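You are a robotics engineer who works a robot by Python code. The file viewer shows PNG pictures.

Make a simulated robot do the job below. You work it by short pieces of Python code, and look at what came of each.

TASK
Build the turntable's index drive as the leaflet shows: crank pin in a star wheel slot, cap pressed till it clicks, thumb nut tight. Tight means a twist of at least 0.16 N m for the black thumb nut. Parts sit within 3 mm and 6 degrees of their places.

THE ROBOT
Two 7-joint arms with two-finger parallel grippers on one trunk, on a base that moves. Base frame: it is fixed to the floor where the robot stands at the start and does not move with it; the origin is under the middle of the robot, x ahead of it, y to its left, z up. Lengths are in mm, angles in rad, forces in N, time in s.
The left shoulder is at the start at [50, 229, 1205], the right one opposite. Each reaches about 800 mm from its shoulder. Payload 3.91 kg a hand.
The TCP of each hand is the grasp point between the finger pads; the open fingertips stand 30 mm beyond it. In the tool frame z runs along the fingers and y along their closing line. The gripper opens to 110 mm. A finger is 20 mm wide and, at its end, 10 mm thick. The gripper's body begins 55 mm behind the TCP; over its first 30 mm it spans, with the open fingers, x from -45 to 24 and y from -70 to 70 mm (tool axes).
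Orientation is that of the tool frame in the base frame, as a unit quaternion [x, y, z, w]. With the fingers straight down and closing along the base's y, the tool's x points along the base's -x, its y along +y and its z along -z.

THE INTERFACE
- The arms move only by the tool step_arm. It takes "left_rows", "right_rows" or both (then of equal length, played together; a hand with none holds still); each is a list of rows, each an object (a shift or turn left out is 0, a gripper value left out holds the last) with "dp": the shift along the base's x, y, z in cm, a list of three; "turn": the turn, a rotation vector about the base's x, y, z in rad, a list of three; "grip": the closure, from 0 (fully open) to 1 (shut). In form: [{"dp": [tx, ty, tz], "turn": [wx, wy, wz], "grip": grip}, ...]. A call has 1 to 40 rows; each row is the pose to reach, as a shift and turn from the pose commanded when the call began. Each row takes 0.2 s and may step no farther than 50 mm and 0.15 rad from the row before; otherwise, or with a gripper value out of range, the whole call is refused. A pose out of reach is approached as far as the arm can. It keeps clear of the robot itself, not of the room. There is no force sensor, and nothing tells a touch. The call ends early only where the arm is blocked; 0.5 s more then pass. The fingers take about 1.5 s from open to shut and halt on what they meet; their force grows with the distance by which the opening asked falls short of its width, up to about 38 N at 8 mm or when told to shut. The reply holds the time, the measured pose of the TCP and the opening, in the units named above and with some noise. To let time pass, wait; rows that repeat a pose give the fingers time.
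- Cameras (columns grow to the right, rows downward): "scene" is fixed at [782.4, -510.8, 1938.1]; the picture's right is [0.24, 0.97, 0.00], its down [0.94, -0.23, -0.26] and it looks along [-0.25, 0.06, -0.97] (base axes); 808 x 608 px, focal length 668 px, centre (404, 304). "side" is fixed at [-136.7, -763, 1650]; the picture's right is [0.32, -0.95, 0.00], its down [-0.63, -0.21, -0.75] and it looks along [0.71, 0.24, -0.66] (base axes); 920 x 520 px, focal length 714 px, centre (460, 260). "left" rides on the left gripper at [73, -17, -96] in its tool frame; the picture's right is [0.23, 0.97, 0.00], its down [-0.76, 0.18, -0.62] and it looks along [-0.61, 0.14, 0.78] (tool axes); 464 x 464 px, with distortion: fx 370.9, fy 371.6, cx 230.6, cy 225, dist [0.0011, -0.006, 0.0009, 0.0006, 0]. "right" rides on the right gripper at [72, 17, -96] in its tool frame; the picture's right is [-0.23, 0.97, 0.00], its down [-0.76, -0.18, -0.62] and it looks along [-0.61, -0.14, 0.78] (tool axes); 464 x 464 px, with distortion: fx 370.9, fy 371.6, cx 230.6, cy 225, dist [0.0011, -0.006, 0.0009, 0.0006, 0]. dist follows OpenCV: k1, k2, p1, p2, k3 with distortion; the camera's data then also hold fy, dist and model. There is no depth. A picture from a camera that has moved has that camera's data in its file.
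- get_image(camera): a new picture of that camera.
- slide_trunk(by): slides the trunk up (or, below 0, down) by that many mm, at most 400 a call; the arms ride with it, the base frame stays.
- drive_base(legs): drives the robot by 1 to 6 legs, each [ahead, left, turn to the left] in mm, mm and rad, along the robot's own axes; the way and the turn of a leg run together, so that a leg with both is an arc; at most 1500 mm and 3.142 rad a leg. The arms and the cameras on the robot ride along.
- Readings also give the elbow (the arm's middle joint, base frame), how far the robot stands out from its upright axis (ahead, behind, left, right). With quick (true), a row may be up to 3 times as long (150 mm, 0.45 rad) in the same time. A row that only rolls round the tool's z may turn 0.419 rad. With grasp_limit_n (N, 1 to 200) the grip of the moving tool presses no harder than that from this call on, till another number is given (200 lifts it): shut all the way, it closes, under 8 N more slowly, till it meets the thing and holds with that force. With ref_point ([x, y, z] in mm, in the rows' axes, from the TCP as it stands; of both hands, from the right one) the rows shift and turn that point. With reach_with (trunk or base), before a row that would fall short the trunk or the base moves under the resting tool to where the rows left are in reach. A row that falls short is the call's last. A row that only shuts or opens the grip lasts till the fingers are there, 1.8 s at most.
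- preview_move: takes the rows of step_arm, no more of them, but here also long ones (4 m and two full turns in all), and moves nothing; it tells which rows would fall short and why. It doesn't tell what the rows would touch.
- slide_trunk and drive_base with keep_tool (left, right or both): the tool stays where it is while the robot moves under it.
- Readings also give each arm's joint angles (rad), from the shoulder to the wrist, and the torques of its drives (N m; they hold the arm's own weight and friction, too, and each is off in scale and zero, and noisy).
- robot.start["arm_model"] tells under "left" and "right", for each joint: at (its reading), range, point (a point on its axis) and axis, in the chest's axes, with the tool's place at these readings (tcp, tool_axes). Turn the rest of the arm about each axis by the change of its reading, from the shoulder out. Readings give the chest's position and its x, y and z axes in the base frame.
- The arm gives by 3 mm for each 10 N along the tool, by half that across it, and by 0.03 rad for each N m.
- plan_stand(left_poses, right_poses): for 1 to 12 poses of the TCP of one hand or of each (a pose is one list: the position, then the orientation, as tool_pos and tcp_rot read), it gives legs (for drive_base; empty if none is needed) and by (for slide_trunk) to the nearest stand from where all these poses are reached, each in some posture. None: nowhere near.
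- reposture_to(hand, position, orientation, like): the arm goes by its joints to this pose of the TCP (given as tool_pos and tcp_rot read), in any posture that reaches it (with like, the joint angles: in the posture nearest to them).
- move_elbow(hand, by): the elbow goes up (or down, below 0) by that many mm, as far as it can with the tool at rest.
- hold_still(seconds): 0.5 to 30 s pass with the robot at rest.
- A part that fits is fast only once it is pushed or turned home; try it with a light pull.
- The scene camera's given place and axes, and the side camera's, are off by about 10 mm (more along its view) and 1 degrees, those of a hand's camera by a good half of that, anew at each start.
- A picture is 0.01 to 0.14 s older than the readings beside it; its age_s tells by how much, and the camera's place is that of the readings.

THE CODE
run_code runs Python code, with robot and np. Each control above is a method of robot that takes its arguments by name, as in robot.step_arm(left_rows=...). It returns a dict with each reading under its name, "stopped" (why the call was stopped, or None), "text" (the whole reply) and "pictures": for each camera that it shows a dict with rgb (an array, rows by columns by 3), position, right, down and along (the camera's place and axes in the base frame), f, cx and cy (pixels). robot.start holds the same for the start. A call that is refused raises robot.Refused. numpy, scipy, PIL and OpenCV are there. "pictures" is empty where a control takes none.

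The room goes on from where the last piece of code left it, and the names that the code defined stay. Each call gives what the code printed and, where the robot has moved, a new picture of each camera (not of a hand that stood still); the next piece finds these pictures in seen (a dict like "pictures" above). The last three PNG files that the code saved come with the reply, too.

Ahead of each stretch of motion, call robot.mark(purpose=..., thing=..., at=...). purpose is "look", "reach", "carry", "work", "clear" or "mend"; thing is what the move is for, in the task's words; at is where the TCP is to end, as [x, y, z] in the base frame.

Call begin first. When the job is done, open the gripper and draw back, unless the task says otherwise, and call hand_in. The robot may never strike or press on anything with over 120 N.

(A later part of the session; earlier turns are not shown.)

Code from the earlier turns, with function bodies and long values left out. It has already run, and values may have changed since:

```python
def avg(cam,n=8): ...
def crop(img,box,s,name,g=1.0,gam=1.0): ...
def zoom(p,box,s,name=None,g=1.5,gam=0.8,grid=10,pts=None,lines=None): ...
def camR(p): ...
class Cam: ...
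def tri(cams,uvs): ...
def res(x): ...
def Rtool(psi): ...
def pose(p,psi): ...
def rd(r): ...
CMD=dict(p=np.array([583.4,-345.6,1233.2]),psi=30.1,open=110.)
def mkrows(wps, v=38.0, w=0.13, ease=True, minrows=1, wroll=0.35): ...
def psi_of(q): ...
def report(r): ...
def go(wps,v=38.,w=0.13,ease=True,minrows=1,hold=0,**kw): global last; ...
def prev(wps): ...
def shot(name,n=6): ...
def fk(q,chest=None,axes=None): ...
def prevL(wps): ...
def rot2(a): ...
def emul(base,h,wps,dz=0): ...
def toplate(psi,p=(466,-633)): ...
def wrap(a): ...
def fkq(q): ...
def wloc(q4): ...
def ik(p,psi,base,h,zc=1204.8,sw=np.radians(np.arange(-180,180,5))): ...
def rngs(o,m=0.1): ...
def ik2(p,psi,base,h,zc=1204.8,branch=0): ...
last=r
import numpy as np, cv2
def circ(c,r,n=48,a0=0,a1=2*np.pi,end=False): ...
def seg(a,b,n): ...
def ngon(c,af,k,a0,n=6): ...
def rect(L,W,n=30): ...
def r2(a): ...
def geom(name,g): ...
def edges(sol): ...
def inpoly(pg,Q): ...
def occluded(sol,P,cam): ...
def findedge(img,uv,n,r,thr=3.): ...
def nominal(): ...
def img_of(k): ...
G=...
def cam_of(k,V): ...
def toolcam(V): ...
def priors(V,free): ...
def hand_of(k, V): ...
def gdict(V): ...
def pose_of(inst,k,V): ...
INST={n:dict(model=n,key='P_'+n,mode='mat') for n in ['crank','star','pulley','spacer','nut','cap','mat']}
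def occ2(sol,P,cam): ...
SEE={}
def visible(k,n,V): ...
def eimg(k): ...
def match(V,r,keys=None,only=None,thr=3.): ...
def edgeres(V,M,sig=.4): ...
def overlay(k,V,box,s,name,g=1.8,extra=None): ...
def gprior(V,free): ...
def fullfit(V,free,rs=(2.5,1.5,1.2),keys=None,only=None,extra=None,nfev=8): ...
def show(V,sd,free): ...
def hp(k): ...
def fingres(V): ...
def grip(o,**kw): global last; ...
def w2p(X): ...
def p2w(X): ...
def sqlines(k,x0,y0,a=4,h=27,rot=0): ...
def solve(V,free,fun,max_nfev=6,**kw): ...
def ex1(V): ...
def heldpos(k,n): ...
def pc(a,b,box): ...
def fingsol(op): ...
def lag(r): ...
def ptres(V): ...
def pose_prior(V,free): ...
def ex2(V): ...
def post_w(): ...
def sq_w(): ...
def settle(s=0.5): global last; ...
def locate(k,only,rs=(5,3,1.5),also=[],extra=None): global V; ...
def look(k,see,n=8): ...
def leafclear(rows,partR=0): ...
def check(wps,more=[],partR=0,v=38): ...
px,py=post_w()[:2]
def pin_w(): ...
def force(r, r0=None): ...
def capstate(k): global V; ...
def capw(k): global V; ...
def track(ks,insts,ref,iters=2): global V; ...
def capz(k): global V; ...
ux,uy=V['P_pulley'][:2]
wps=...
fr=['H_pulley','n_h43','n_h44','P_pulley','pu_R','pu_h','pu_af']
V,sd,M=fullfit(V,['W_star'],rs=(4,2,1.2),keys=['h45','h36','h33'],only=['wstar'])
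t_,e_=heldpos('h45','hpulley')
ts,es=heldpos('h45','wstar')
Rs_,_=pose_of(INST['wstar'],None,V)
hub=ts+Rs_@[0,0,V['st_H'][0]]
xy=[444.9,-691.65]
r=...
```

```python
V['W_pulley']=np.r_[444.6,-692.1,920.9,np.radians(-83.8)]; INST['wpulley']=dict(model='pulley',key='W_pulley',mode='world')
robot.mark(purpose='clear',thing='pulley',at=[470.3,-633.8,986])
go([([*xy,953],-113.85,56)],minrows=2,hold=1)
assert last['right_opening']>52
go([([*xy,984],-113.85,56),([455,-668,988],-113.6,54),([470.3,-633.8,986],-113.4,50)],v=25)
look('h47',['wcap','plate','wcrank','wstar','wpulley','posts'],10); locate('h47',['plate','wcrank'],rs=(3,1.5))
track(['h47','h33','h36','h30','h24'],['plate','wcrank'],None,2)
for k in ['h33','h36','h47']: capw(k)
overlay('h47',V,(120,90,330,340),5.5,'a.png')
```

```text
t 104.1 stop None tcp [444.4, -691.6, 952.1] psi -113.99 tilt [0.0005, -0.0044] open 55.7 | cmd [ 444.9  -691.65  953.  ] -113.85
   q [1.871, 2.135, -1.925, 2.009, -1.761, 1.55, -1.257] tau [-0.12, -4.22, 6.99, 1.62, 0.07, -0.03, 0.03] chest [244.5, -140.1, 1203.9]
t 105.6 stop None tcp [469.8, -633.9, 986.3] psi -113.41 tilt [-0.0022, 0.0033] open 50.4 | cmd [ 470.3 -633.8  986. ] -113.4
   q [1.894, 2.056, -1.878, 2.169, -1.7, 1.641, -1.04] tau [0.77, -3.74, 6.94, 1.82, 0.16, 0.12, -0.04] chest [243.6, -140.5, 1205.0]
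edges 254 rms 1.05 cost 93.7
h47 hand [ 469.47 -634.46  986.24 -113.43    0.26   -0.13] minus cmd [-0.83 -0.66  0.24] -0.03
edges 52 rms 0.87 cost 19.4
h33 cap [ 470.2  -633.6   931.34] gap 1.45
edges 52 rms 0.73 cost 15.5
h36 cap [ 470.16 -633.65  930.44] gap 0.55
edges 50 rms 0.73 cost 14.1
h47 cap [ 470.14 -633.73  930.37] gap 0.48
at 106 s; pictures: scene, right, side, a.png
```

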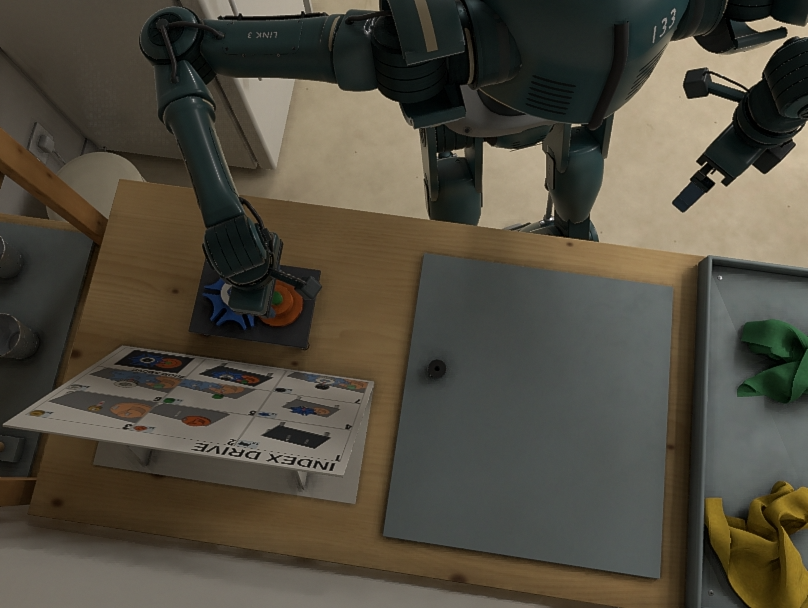

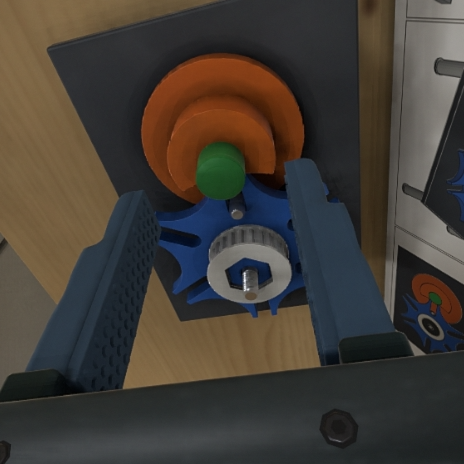

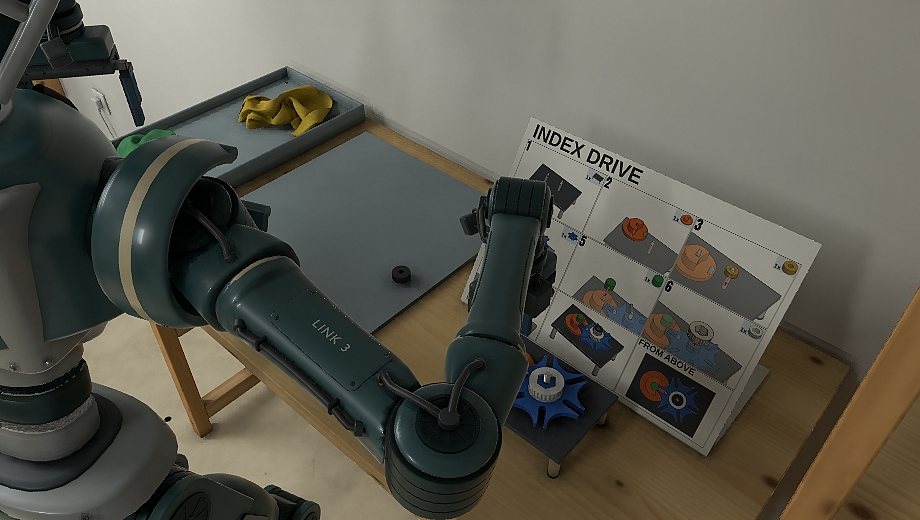

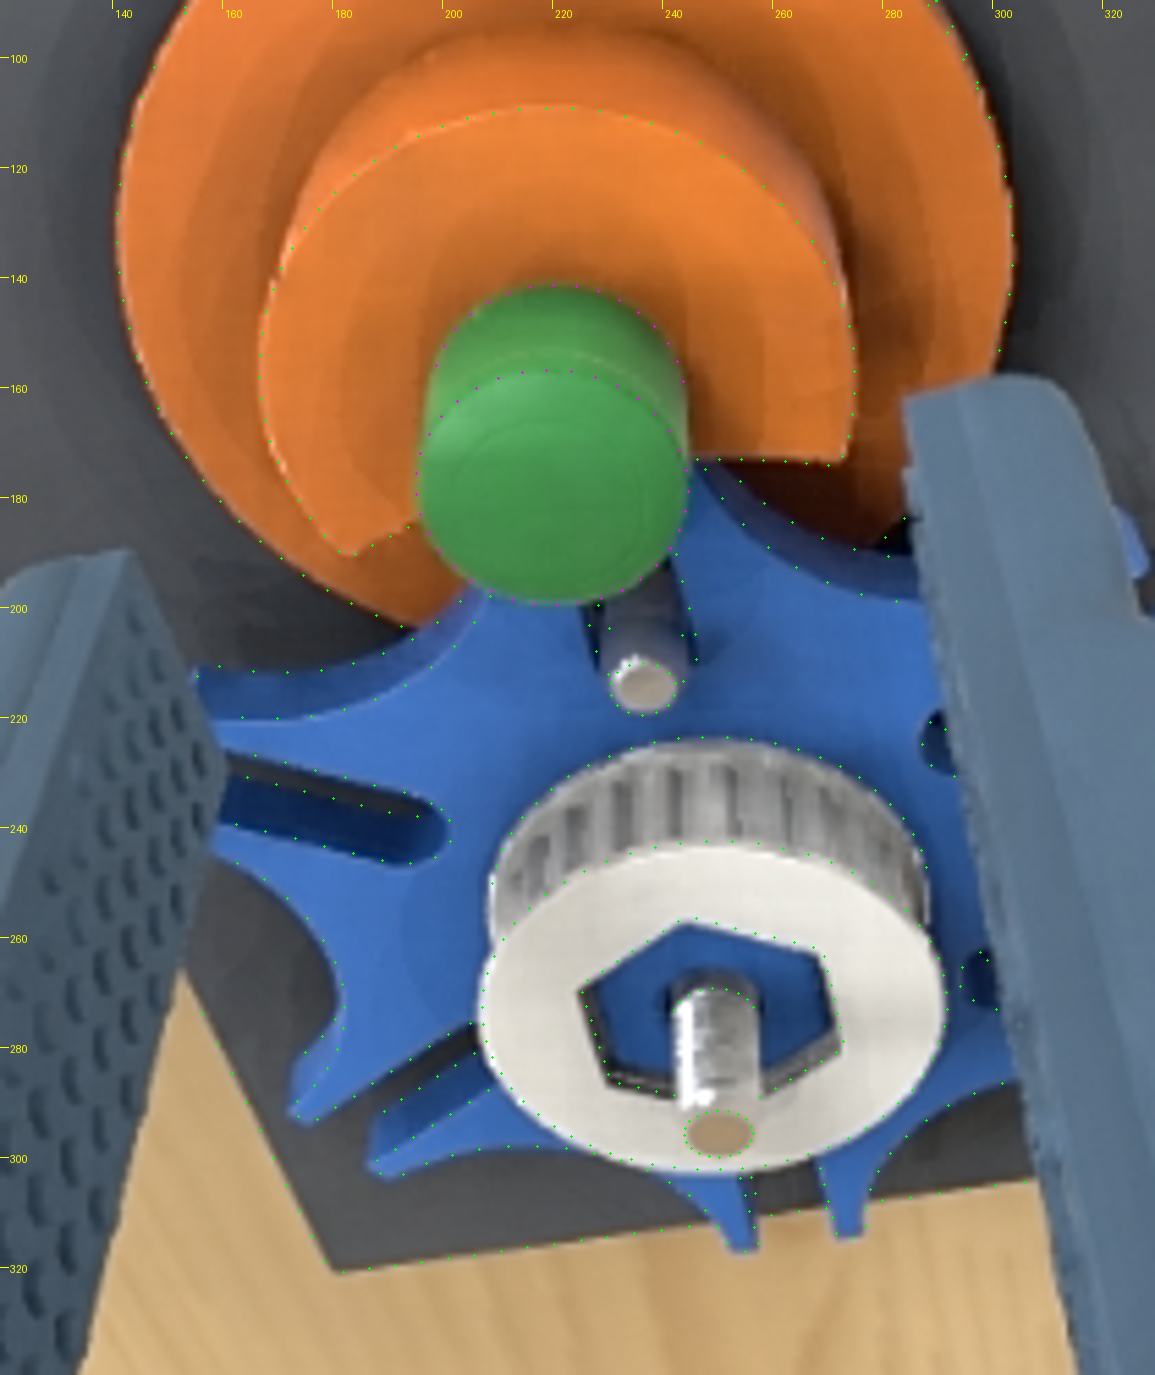

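```python
nx,ny=V['P_nut'][:2]
wps=[([510,-555,988],-95,48),([570,-465,975],-65,48),([620,-424,950],-46,48),([nx,ny,935],-42,48)]
if check(wps,[([nx,ny,893],-42,42)]):
    robot.mark(purpose='reach',thing='thumb nut',at=[nx,ny,893])
    go(wps); look('h48',['nut']); overlay('h48',V,(140,70,320,230),7,'a.png',g=2.5)
```

```text
13 every row is in reach leaflet (55, 'body', 12)
t 108.4 stop None tcp [632.1, -416.7, 936.1] psi -41.94 tilt [-0.0049, 0.004] open 48.2 | cmd [ 632.59 -417.04  935.  ] -42.0
   q [1.717, 1.077, -2.032, 2.032, -1.653, 1.244, -1.468] tau [13.66, -0.95, 6.76, 1.05, -0.04, -0.13, 0.03] chest [244.4, -140.3, 1207.5]
at 108 s; pictures: scene, right, side, a.png
```

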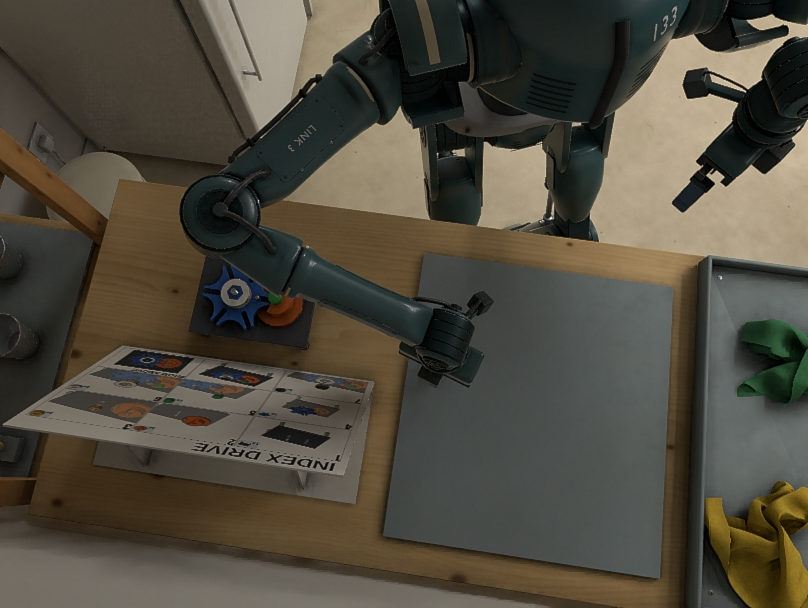

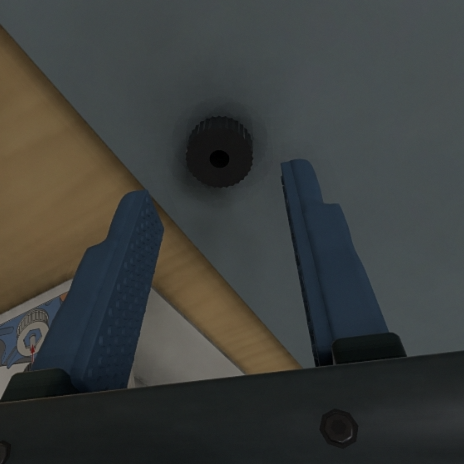

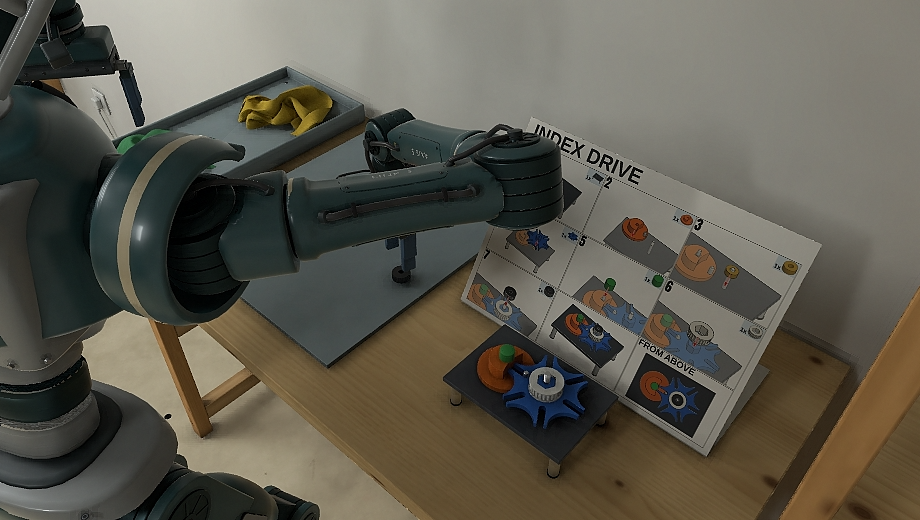

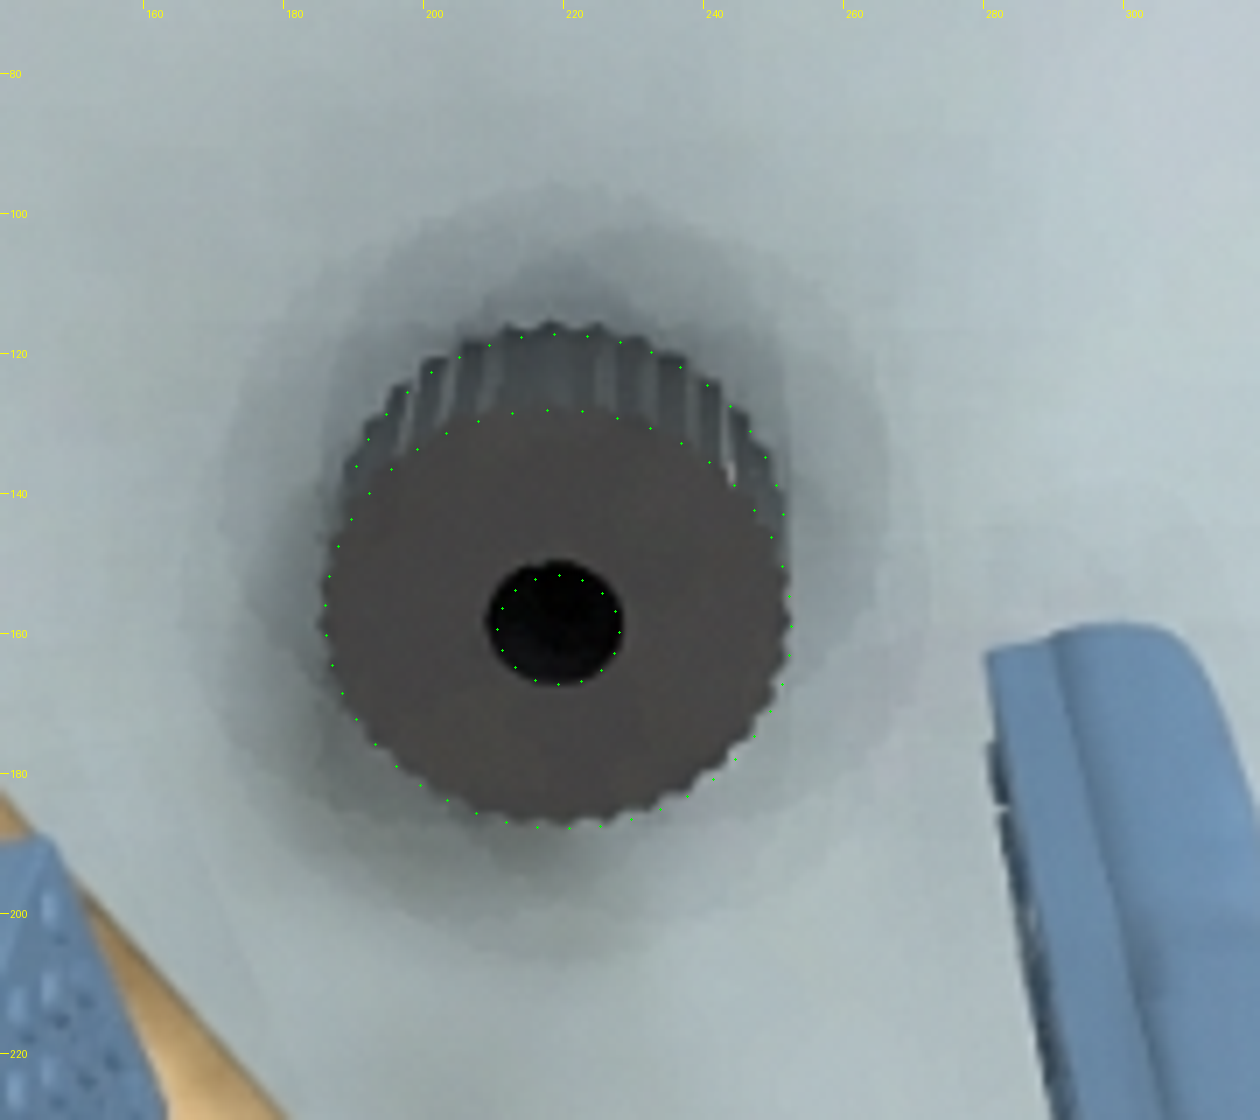

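```python
V['nu_hr'][0]=4.3; G['nu_hr']=4.3
h=locate('h48',['nut'],rs=(2.5,1.5))
dev=(h[:3]-CMD['p'])*.4
tgt=np.r_[V['P_nut'][:2],893.0]-dev*[1,1,0]
r=go([(tgt,-42,42)],v=14)
if lag(r)<3: grip(0)
look('h49',['nut']); overlay('h49',V,(140,120,300,280),7,'a.png',g=2.5); print(hp('h49'))
```

```text
edges 74 rms 0.85 cost 25.0
h48 hand [ 633.73 -417.24  934.92  -41.86    0.24    0.01] minus cmd [ 1.15 -0.2  -0.08] 0.14
t 110.0 stop None tcp [632.3, -415.5, 892.8] psi -41.94 tilt [-0.0019, 0.0007] open 42.1 | cmd [ 632.13 -416.96  893.  ] -42.0
   q [1.616, 1.045, -2.059, 1.99, -1.74, 1.152, -1.443] tau [14.7, -0.47, 6.5, 1.18, 0.12, 0.06, -0.02] chest [244.4, -140.2, 1207.5]
t 110.6 stop None tcp [632.4, -415.6, 892.9] psi -41.94 tilt [-0.0012, 0.0026] open 28.5 | cmd [ 632.13 -416.96  893.  ] -42.0
   q [1.618, 1.045, -2.059, 1.99, -1.74, 1.152, -1.443] tau [14.12, -0.69, 6.33, 1.17, 0.06, -0.02, 0.02] chest [244.4, -140.3, 1207.5]
[ 633.2  -416.45  892.04  -41.82    0.06    0.12]
at 111 s; pictures: scene, right, side, a.png
```

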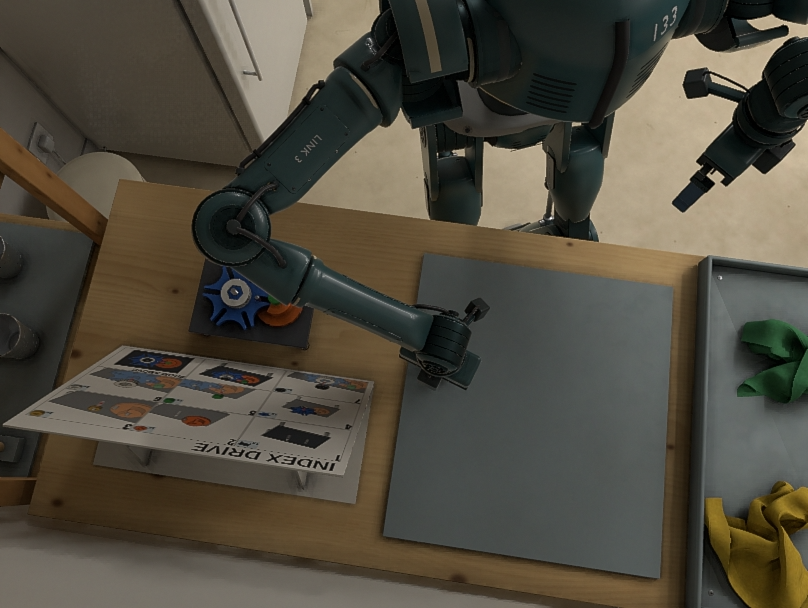

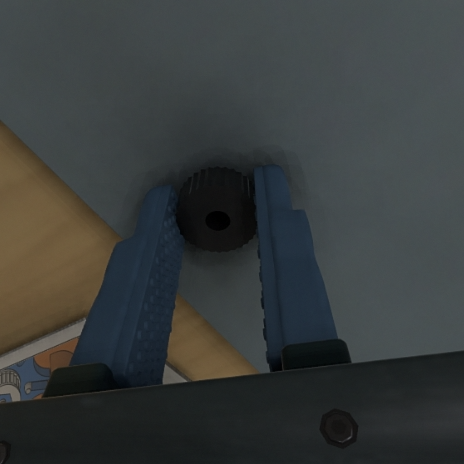

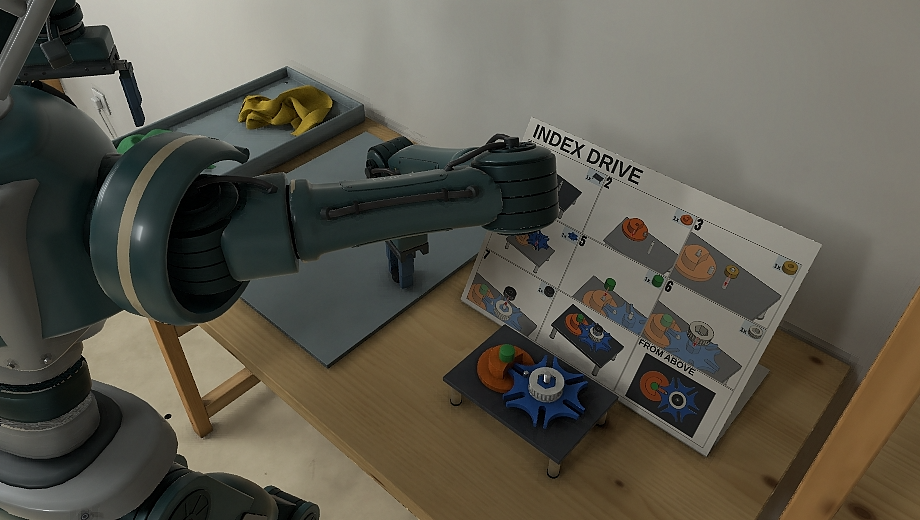

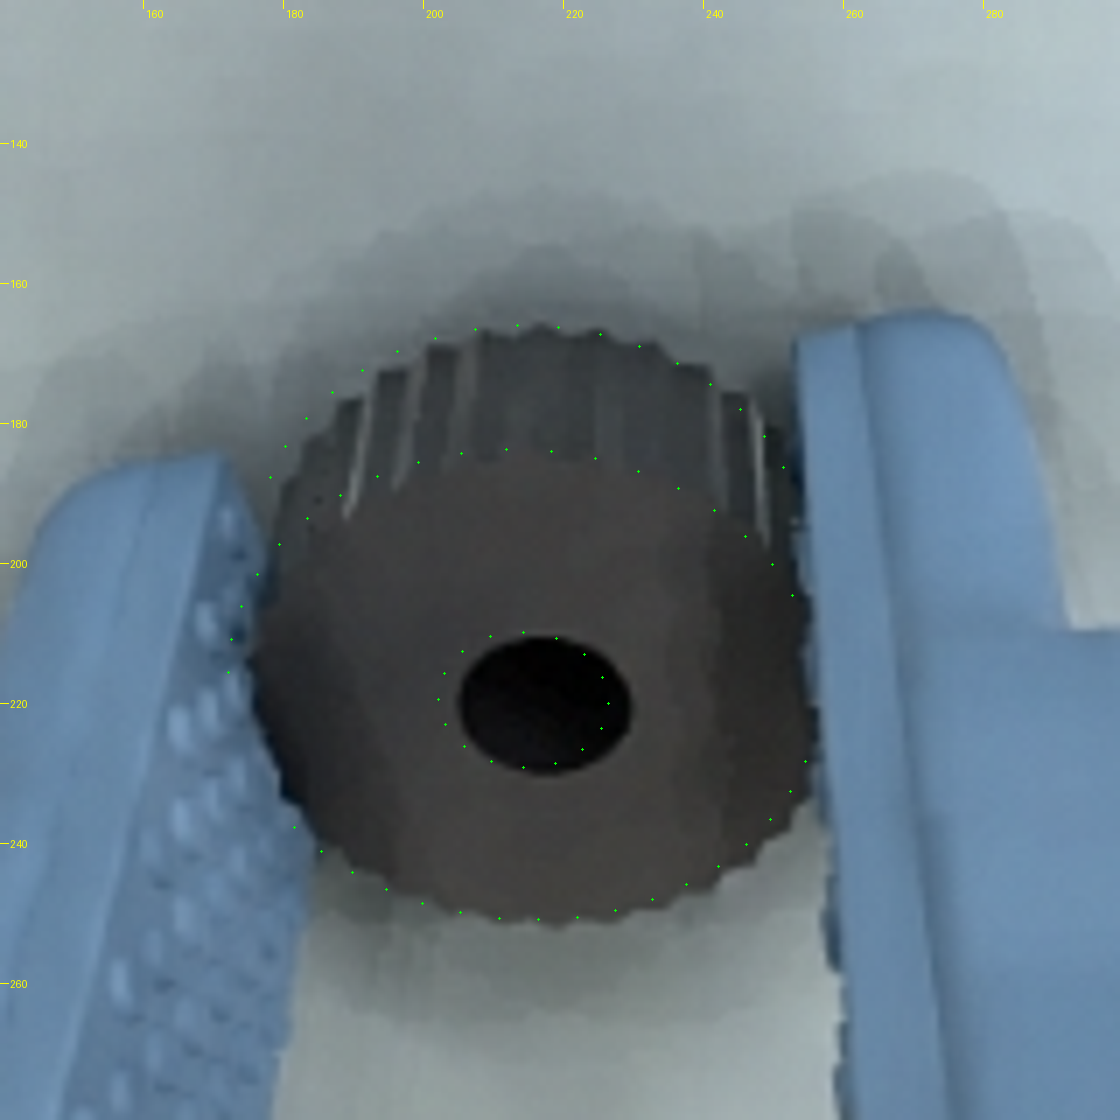

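```python
wps=[([nx-3,ny-2,928],-42,0),([595,-445,975],-42,0),([535,-525,998],-41,0),([480,-620,1000],-39,0),([px+3,py+6,997],-38,0),([px,py,989],-38,0)]
if check(wps,[([px,py,975],-38,0)],partR=15):
    robot.mark(purpose='carry',thing='thumb nut',at=[px,py,975])
    go(wps)
    V['H_nut']=np.array([0.3,0,-33.3,0.]); INST['hnut']=dict(model='nut',key='H_nut',mode='tool'); SEE['h49']=['hnut']
    look('h50',['hnut','plate','wcrank','wstar','wpulley','posts','wcap'],10); overlay('h50',V,(0,0,464,400),3,'a.png',g=2.2)
    rows=[dict(dp=[0,0,-1.5],turn=[0,0,0])]+[dict(dp=[0,0,-1.5],turn=[0,0,float(-np.radians(a))]) for a in range(20,301,20)]
    print(robot.preview_move(right_rows=rows)['text'],leafclear(rows))
```

```text
13 every row is in reach leaflet (61, 'fing', 0)
t 113.6 stop None tcp [442.5, -691.8, 988.0] psi -37.92 tilt [0.0006, -0.0044] open 28.5 | cmd [ 444.56 -692.27  989.  ] -38.0
   q [1.913, 2.145, -1.826, 2.032, -1.724, 1.682, -2.587] tau [-0.58, -4.13, 6.64, 1.8, -0.05, -0.11, 0.06] chest [244.1, -139.5, 1205.0]
every row is in reach (78, 'cam', 7)
at 114 s; pictures: scene, right, side, a.png
```

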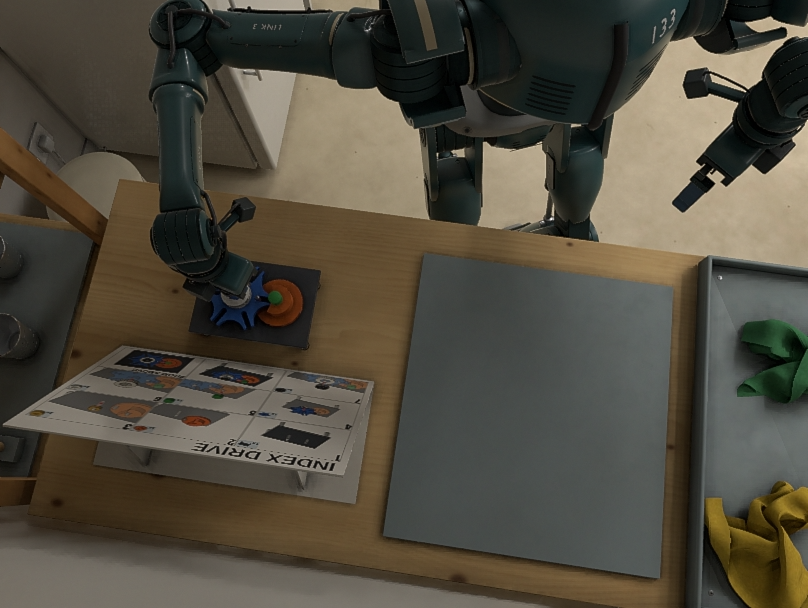

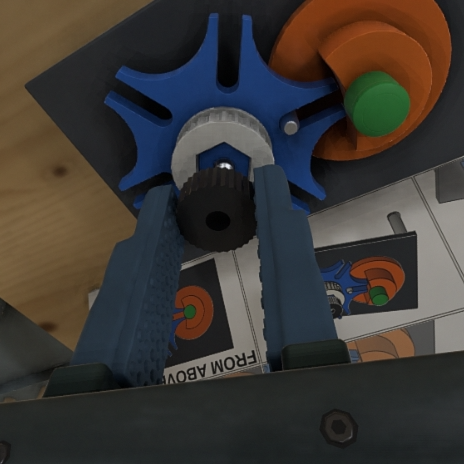

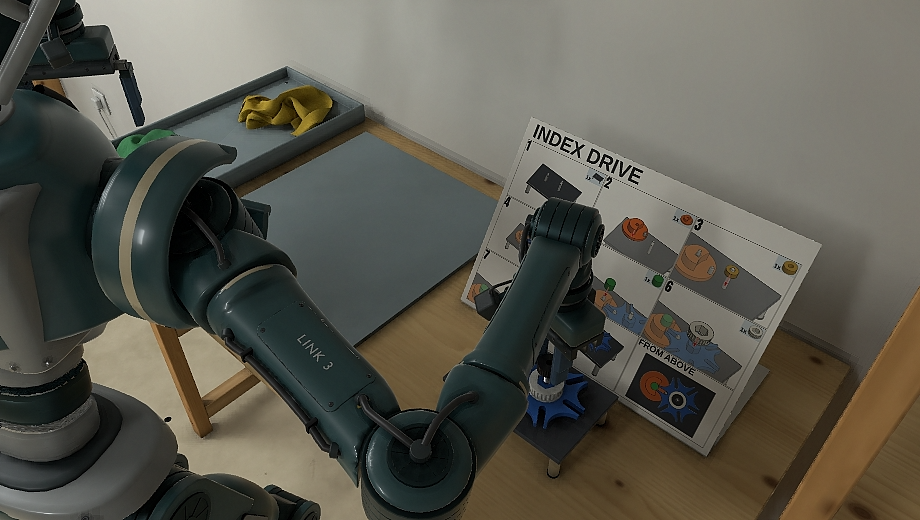

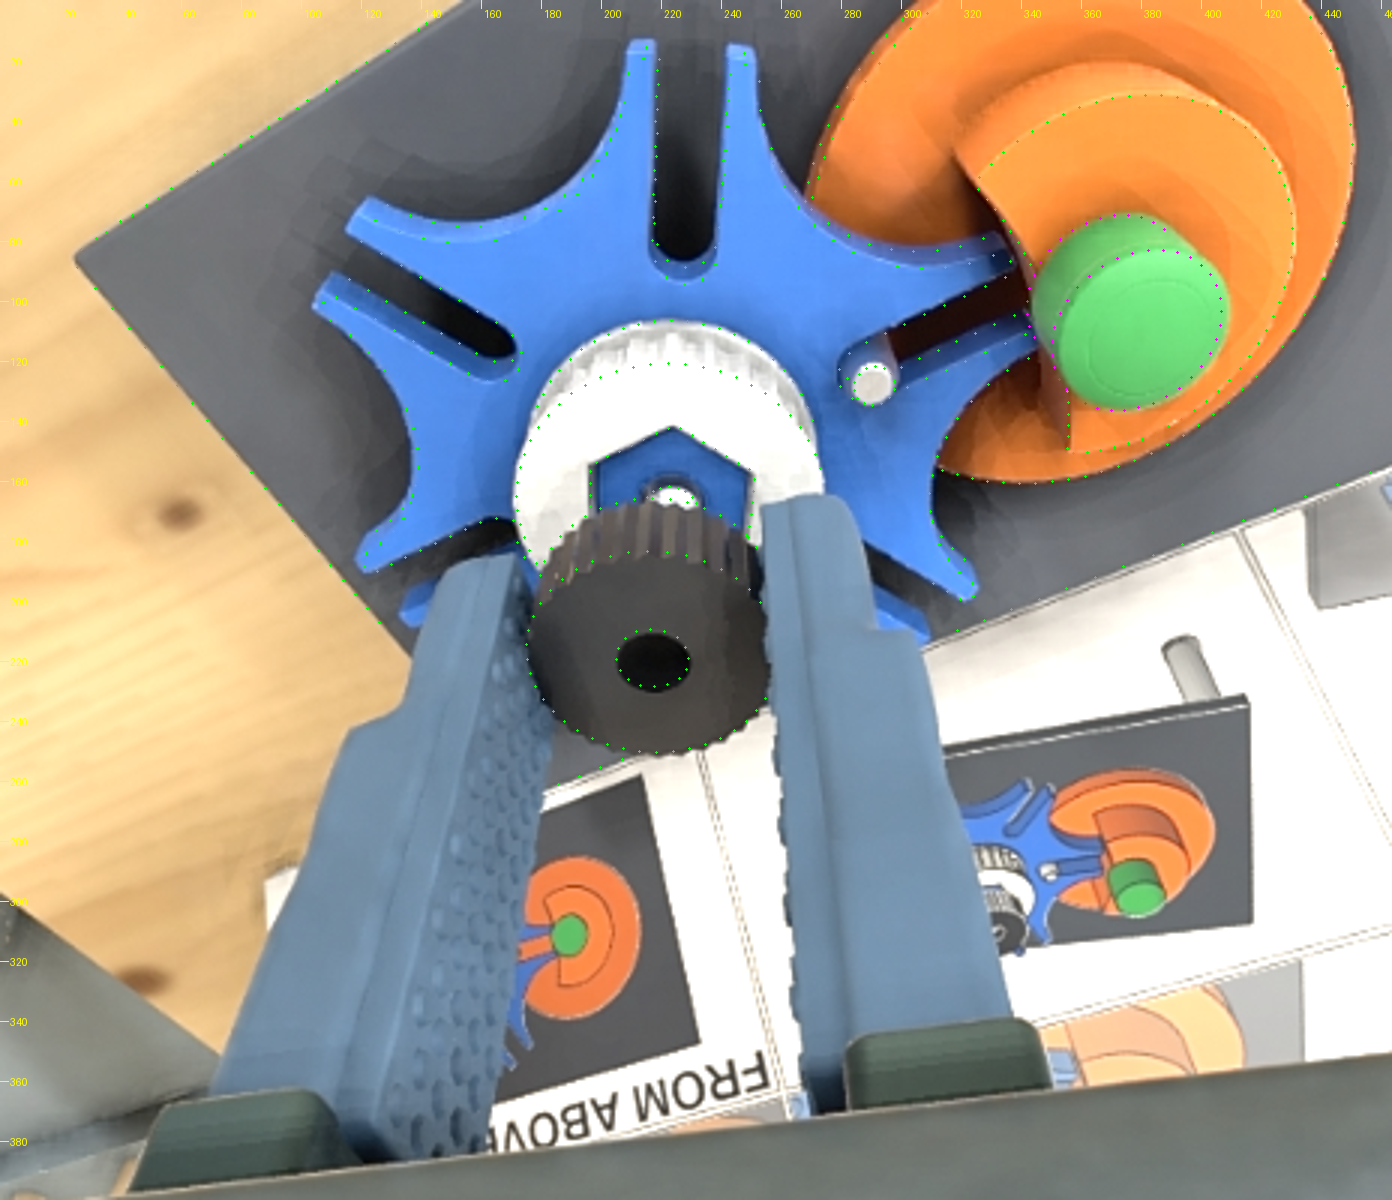

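```python
fr=['H_nut','n_h48','n_h49','P_nut','nu_R','nu_h','nu_n','nu_hr']
V,sd,M=fullfit(V,fr,rs=(2.5,1.5),keys=['h0','h1','h2','h48','h49','h50','scene','side'],only=['hnut','nut'],extra=lambda V:np.r_[pose_prior(V,fr),V['H_nut'][3]/.005,(pose_of(INST['hnut'],'h49',V)[1][2]-V['matz'][0])/.2]); show(V,sd,fr)
fr=['n_h50','n_h47','n_h46','W_star','W_pulley','W_crank','W_cap']; SEE['h46']=['wpulley','plate','wcrank','wstar','wcap']
V,sd,M=fullfit(V,fr,rs=(3,1.5,1.2),keys=['h50','h47','h46'],only=['plate','wcrank','wstar','wpulley','wcap','posts'],extra=lambda V:np.r_[pose_prior(V,fr),V['W_cap'][3]/.01]); show(V,sd,fr)
print(hp('h50'),hp('h50')[:3]-CMD['p']); t_,e_=heldpos('h50','hnut'); print('off',t_-post_w()); overlay('h50',V,(170,125,270,255),9,'a.png',g=2.2)
```

```text
edges 534 rms 0.66 cost 90.3
H_nut [  0.73  -0.   -33.15   0.  ] +- [0.23 0.07 0.31 0.29]
n_h48 [ 0.28  0.44  0.37 -0.   -0.03  0.02] +- [0.28 0.28 0.44 0.08 0.09 0.09]
n_h49 [-0.03 -0.18 -0.69  0.03 -0.05  0.02] +- [0.58 0.52 0.46 0.09 0.09 0.09]
P_nut [ 632.54 -417.04    0.  ] +- [0.12 0.09 5.73]
nu_R=14.72 nu_h=16.16 nu_n=4.44 nu_hr=4.36 
edges 1593 rms 0.92 cost 500.7
n_h50 [ 1.59  0.07  0.6   0.08 -0.42 -0.04] +- [0.13 0.14 0.06 0.04 0.04 0.02]
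n_h47 [ 0.51 -1.12 -0.25  0.03 -0.    0.07] +- [0.15 0.12 0.05 0.03 0.04 0.03]
n_h46 [-1.48  0.58 -0.67 -0.11  0.02  0.03] +- [0.1  0.09 0.06 0.03 0.03 0.03]
W_star [ 444.71 -691.46  913.83 -113.93   -0.37   -0.04] +- [0.03 0.04 0.06 0.03 0.05 0.06]
W_pulley [ 444.37 -691.48  921.89  -83.96] +- [0.04 0.05 0.06 0.31]
W_crank [ 470.22 -633.35  904.49 -113.48] +- [0.04 0.04 0.06 0.06]
W_cap [ 470.53 -633.15  931.32   -0.  ] +- [0.05 0.05 0.08 0.57]

[ 443.29 -691.26  989.    -38.29   -0.02   -0.41] [-1.27  1.01  0.  ]
off [-0.84  0.36  5.77]
at 114 s; pictures: a.png
```

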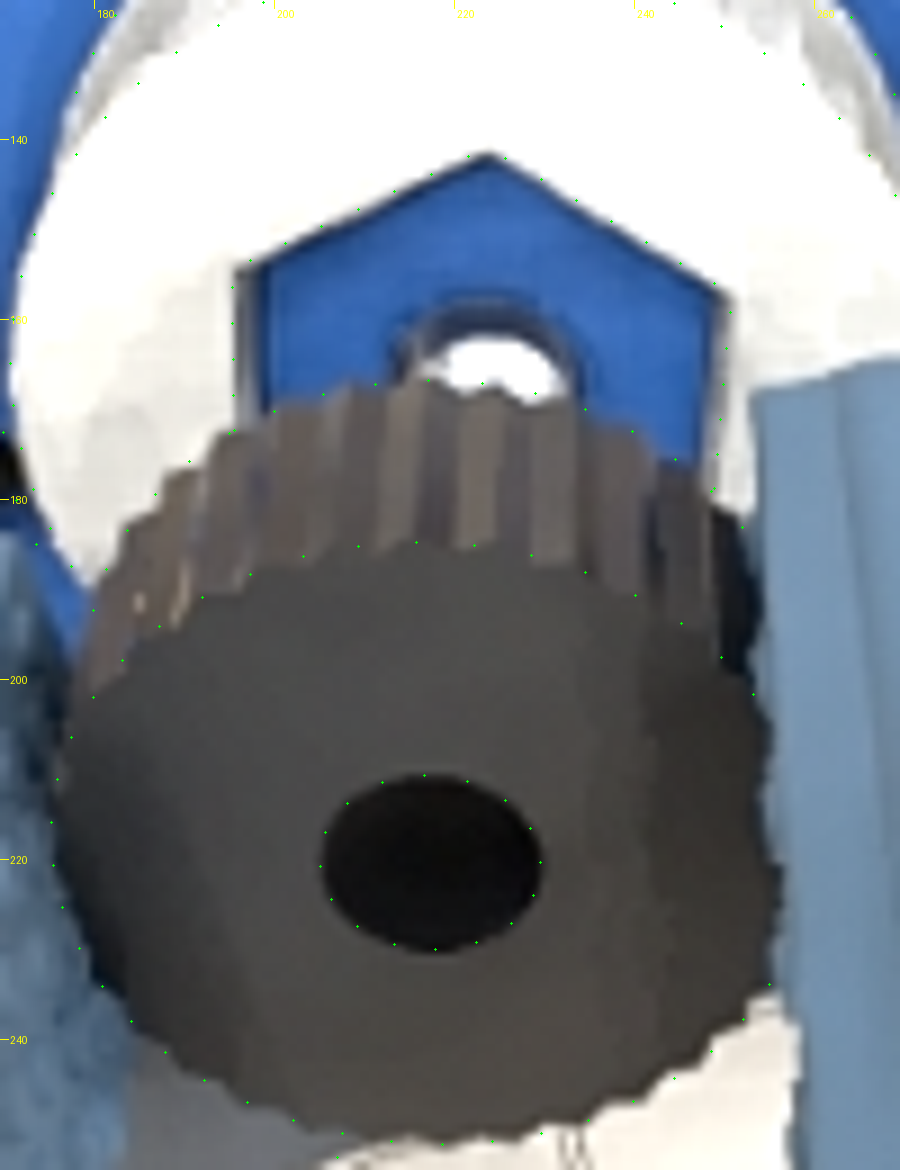

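```python
R0=rd(last); SEEN=['hnut','plate','wcrank','wstar','wpulley','wcap']
def nutz(k):
    look(k,SEEN,6); locate(k,['plate','wcrank','wstar','wpulley'],rs=(4,2,1.3)); t_,e_=heldpos(k,'hnut')
    print('>>',k,'psi %.1f'%CMD['psi'],'nut-post',t_[:2]-post_w()[:2],'nut bottom %.2f'%t_[2],'lag %.2f'%(hp(k)[2]-CMD['p'][2]),'F',force(last,R0),'tau7',last['right_joint torques'][6]); return t_,hp(k)[2]-CMD['p'][2]
xy=[444.7,-692.2]
go([([*xy,985],-38,0)],v=2.1,ease=False); t_,lg=nutz('h51')
xy=list(np.array(xy)-.7*(t_[:2]-post_w()[:2])); print(xy)
go([([*xy,984],-38,0),([*xy,978],-38,0)],v=2.5,ease=False); t_,lg=nutz('h52')
if lg<1.2: go([([*xy,973],-38,0)],v=2.5,ease=False); t_,lg=nutz('h53')
```

```text
t 114.3 stop None tcp [443.3, -691.5, 986.0] psi -38.17 tilt [0.0012, -0.0025] open 28.5 | cmd [ 444.7 -692.2  985. ] -38.0
   q [1.911, 2.143, -1.838, 2.026, -1.728, 1.669, -2.585] tau [-0.48, -4.07, 6.75, 1.75, -0.01, -0.1, -0.05] chest [244.1, -139.5, 1205.0]
edges 486 rms 1.16 cost 234.5
h51 hand [ 444.09 -691.34  985.25  -38.35   -0.02   -0.44] minus cmd [-0.61  0.86  0.25] -0.35
>> h51 psi -38.0 nut-post [-0.05  0.26] nut bottom 952.10 lag 0.25 F [ 0.09 -0.05 -0.41] tau7 -0.05
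[np.float64(444.7345298876667), np.float64(-692.3846725983325)]
t 115.3 stop None tcp [445.3, -692.0, 978.2] psi -38.17 tilt [0.0007, 0.0019] open 28.5 | cmd [ 444.73 -692.38  978.  ] -38.0
   q [1.904, 2.14, -1.859, 2.021, -1.733, 1.642, -2.585] tau [-0.2, -3.98, 6.92, 1.66, -0.2, -0.21, 0.03] chest [244.0, -139.4, 1205.0]
edges 485 rms 1.17 cost 230.9
h52 hand [ 445.06 -691.52  977.95  -38.38    0.21   -0.39] minus cmd [ 0.33  0.86 -0.05] -0.38
>> h52 psi -38.0 nut-post [0.83 0.19] nut bottom 944.80 lag -0.05 F [-0.38  0.81 -0.42] tau7 0.03
t 115.9 stop None tcp [445.0, -690.8, 976.9] psi -38.17 tilt [0.0012, -0.0025] open 28.5 | cmd [ 444.73 -692.38  973.  ] -38.0
   q [1.901, 2.14, -1.866, 2.021, -1.737, 1.634, -2.583] tau [-1.67, -4.08, 4.53, 1.69, 0.01, -0.68, 0.07] chest [243.7, -139.0, 1205.1]
edges 479 rms 1.18 cost 231.1
h53 hand [ 444.91 -691.1   976.25  -38.44    0.12   -0.41] minus cmd [0.18 1.28 3.25] -0.44
>> h53 psi -38.0 nut-post [0.72 0.57] nut bottom 943.10 lag 3.25 F [-2.87 -0.06  8.61] tau7 0.07
at 116 s; pictures: scene, right, side
```

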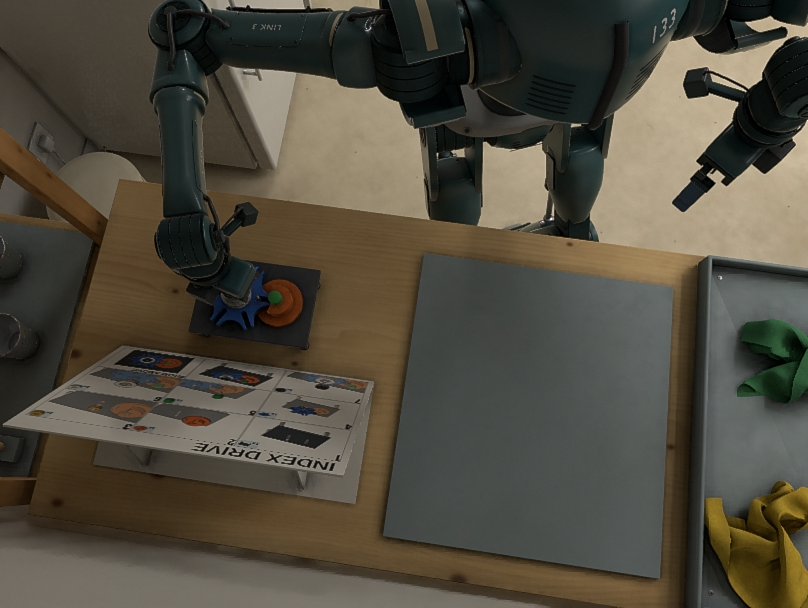

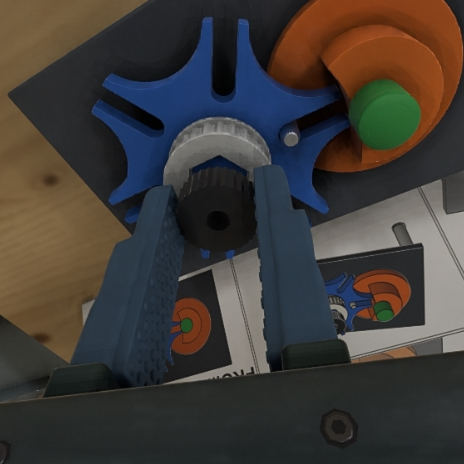

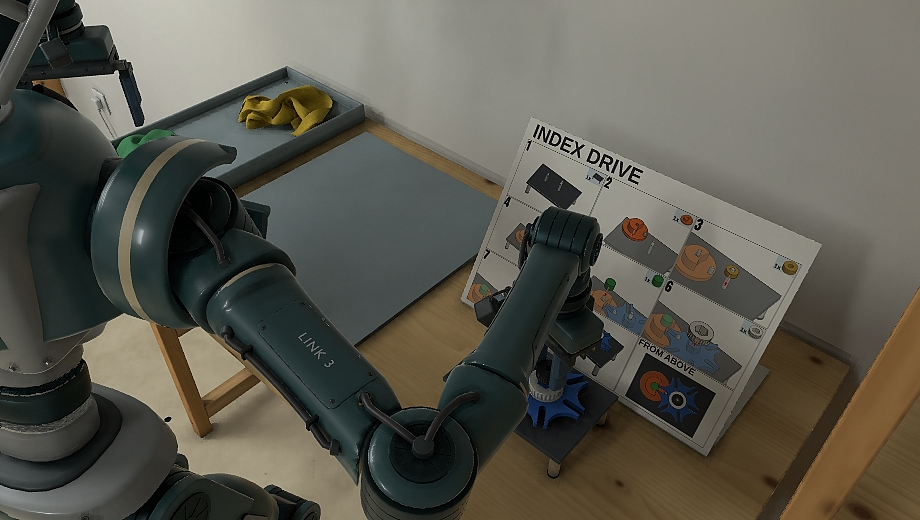

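```python
CN=np.array([444.8,-692.3]); NOFF=np.array([0.73,0.])
def turn(psi1,z1,o=None,**kw):
    n=max(1,int(np.ceil(abs(psi1-CMD['psi'])/8.2))); wps=[]
    for i in range(1,n+1):
        ps=CMD['psi']+(psi1-CMD['psi'])*i/n; wps.append((np.r_[CN-r2(np.radians(ps))@NOFF,CMD['p'][2]+(z1-CMD['p'][2])*i/n],ps,o))
    return go(wps,w=0.145,ease=False,**kw)
robot.mark(purpose='work',thing='thumb nut',at=[444.8,-692.3,969])
turn(-128,972.8,grasp_limit_n=28); t_,lg=nutz('h54'); overlay('h54',V,(0,0,464,400),3,'a.png',g=2.2)
```

```text
t 118.5 stop None tcp [445.4, -691.2, 976.7] psi -127.79 tilt [0.0026, -0.0054] open 29.0 | cmd [ 445.25 -691.72  972.8 ] -128.0
   q [2.03, 2.162, -1.932, 2.021, -1.789, 1.702, -1.026] tau [-1.63, -5.1, 4.62, 1.91, -0.01, -0.51, 0.04] chest [243.6, -139.4, 1204.9]
edges 400 rms 1.0 cost 148.8
h54 hand [ 444.98 -690.69  975.7  -127.95   -0.4     0.57] minus cmd [-0.27  1.03  2.9 ] 0.05
>> h54 psi -128.0 nut-post [0.09 0.62] nut bottom 942.56 lag 2.90 F [-2.69 -0.6   7.29] tau7 0.04
at 118 s; pictures: scene, right, side, a.png
```

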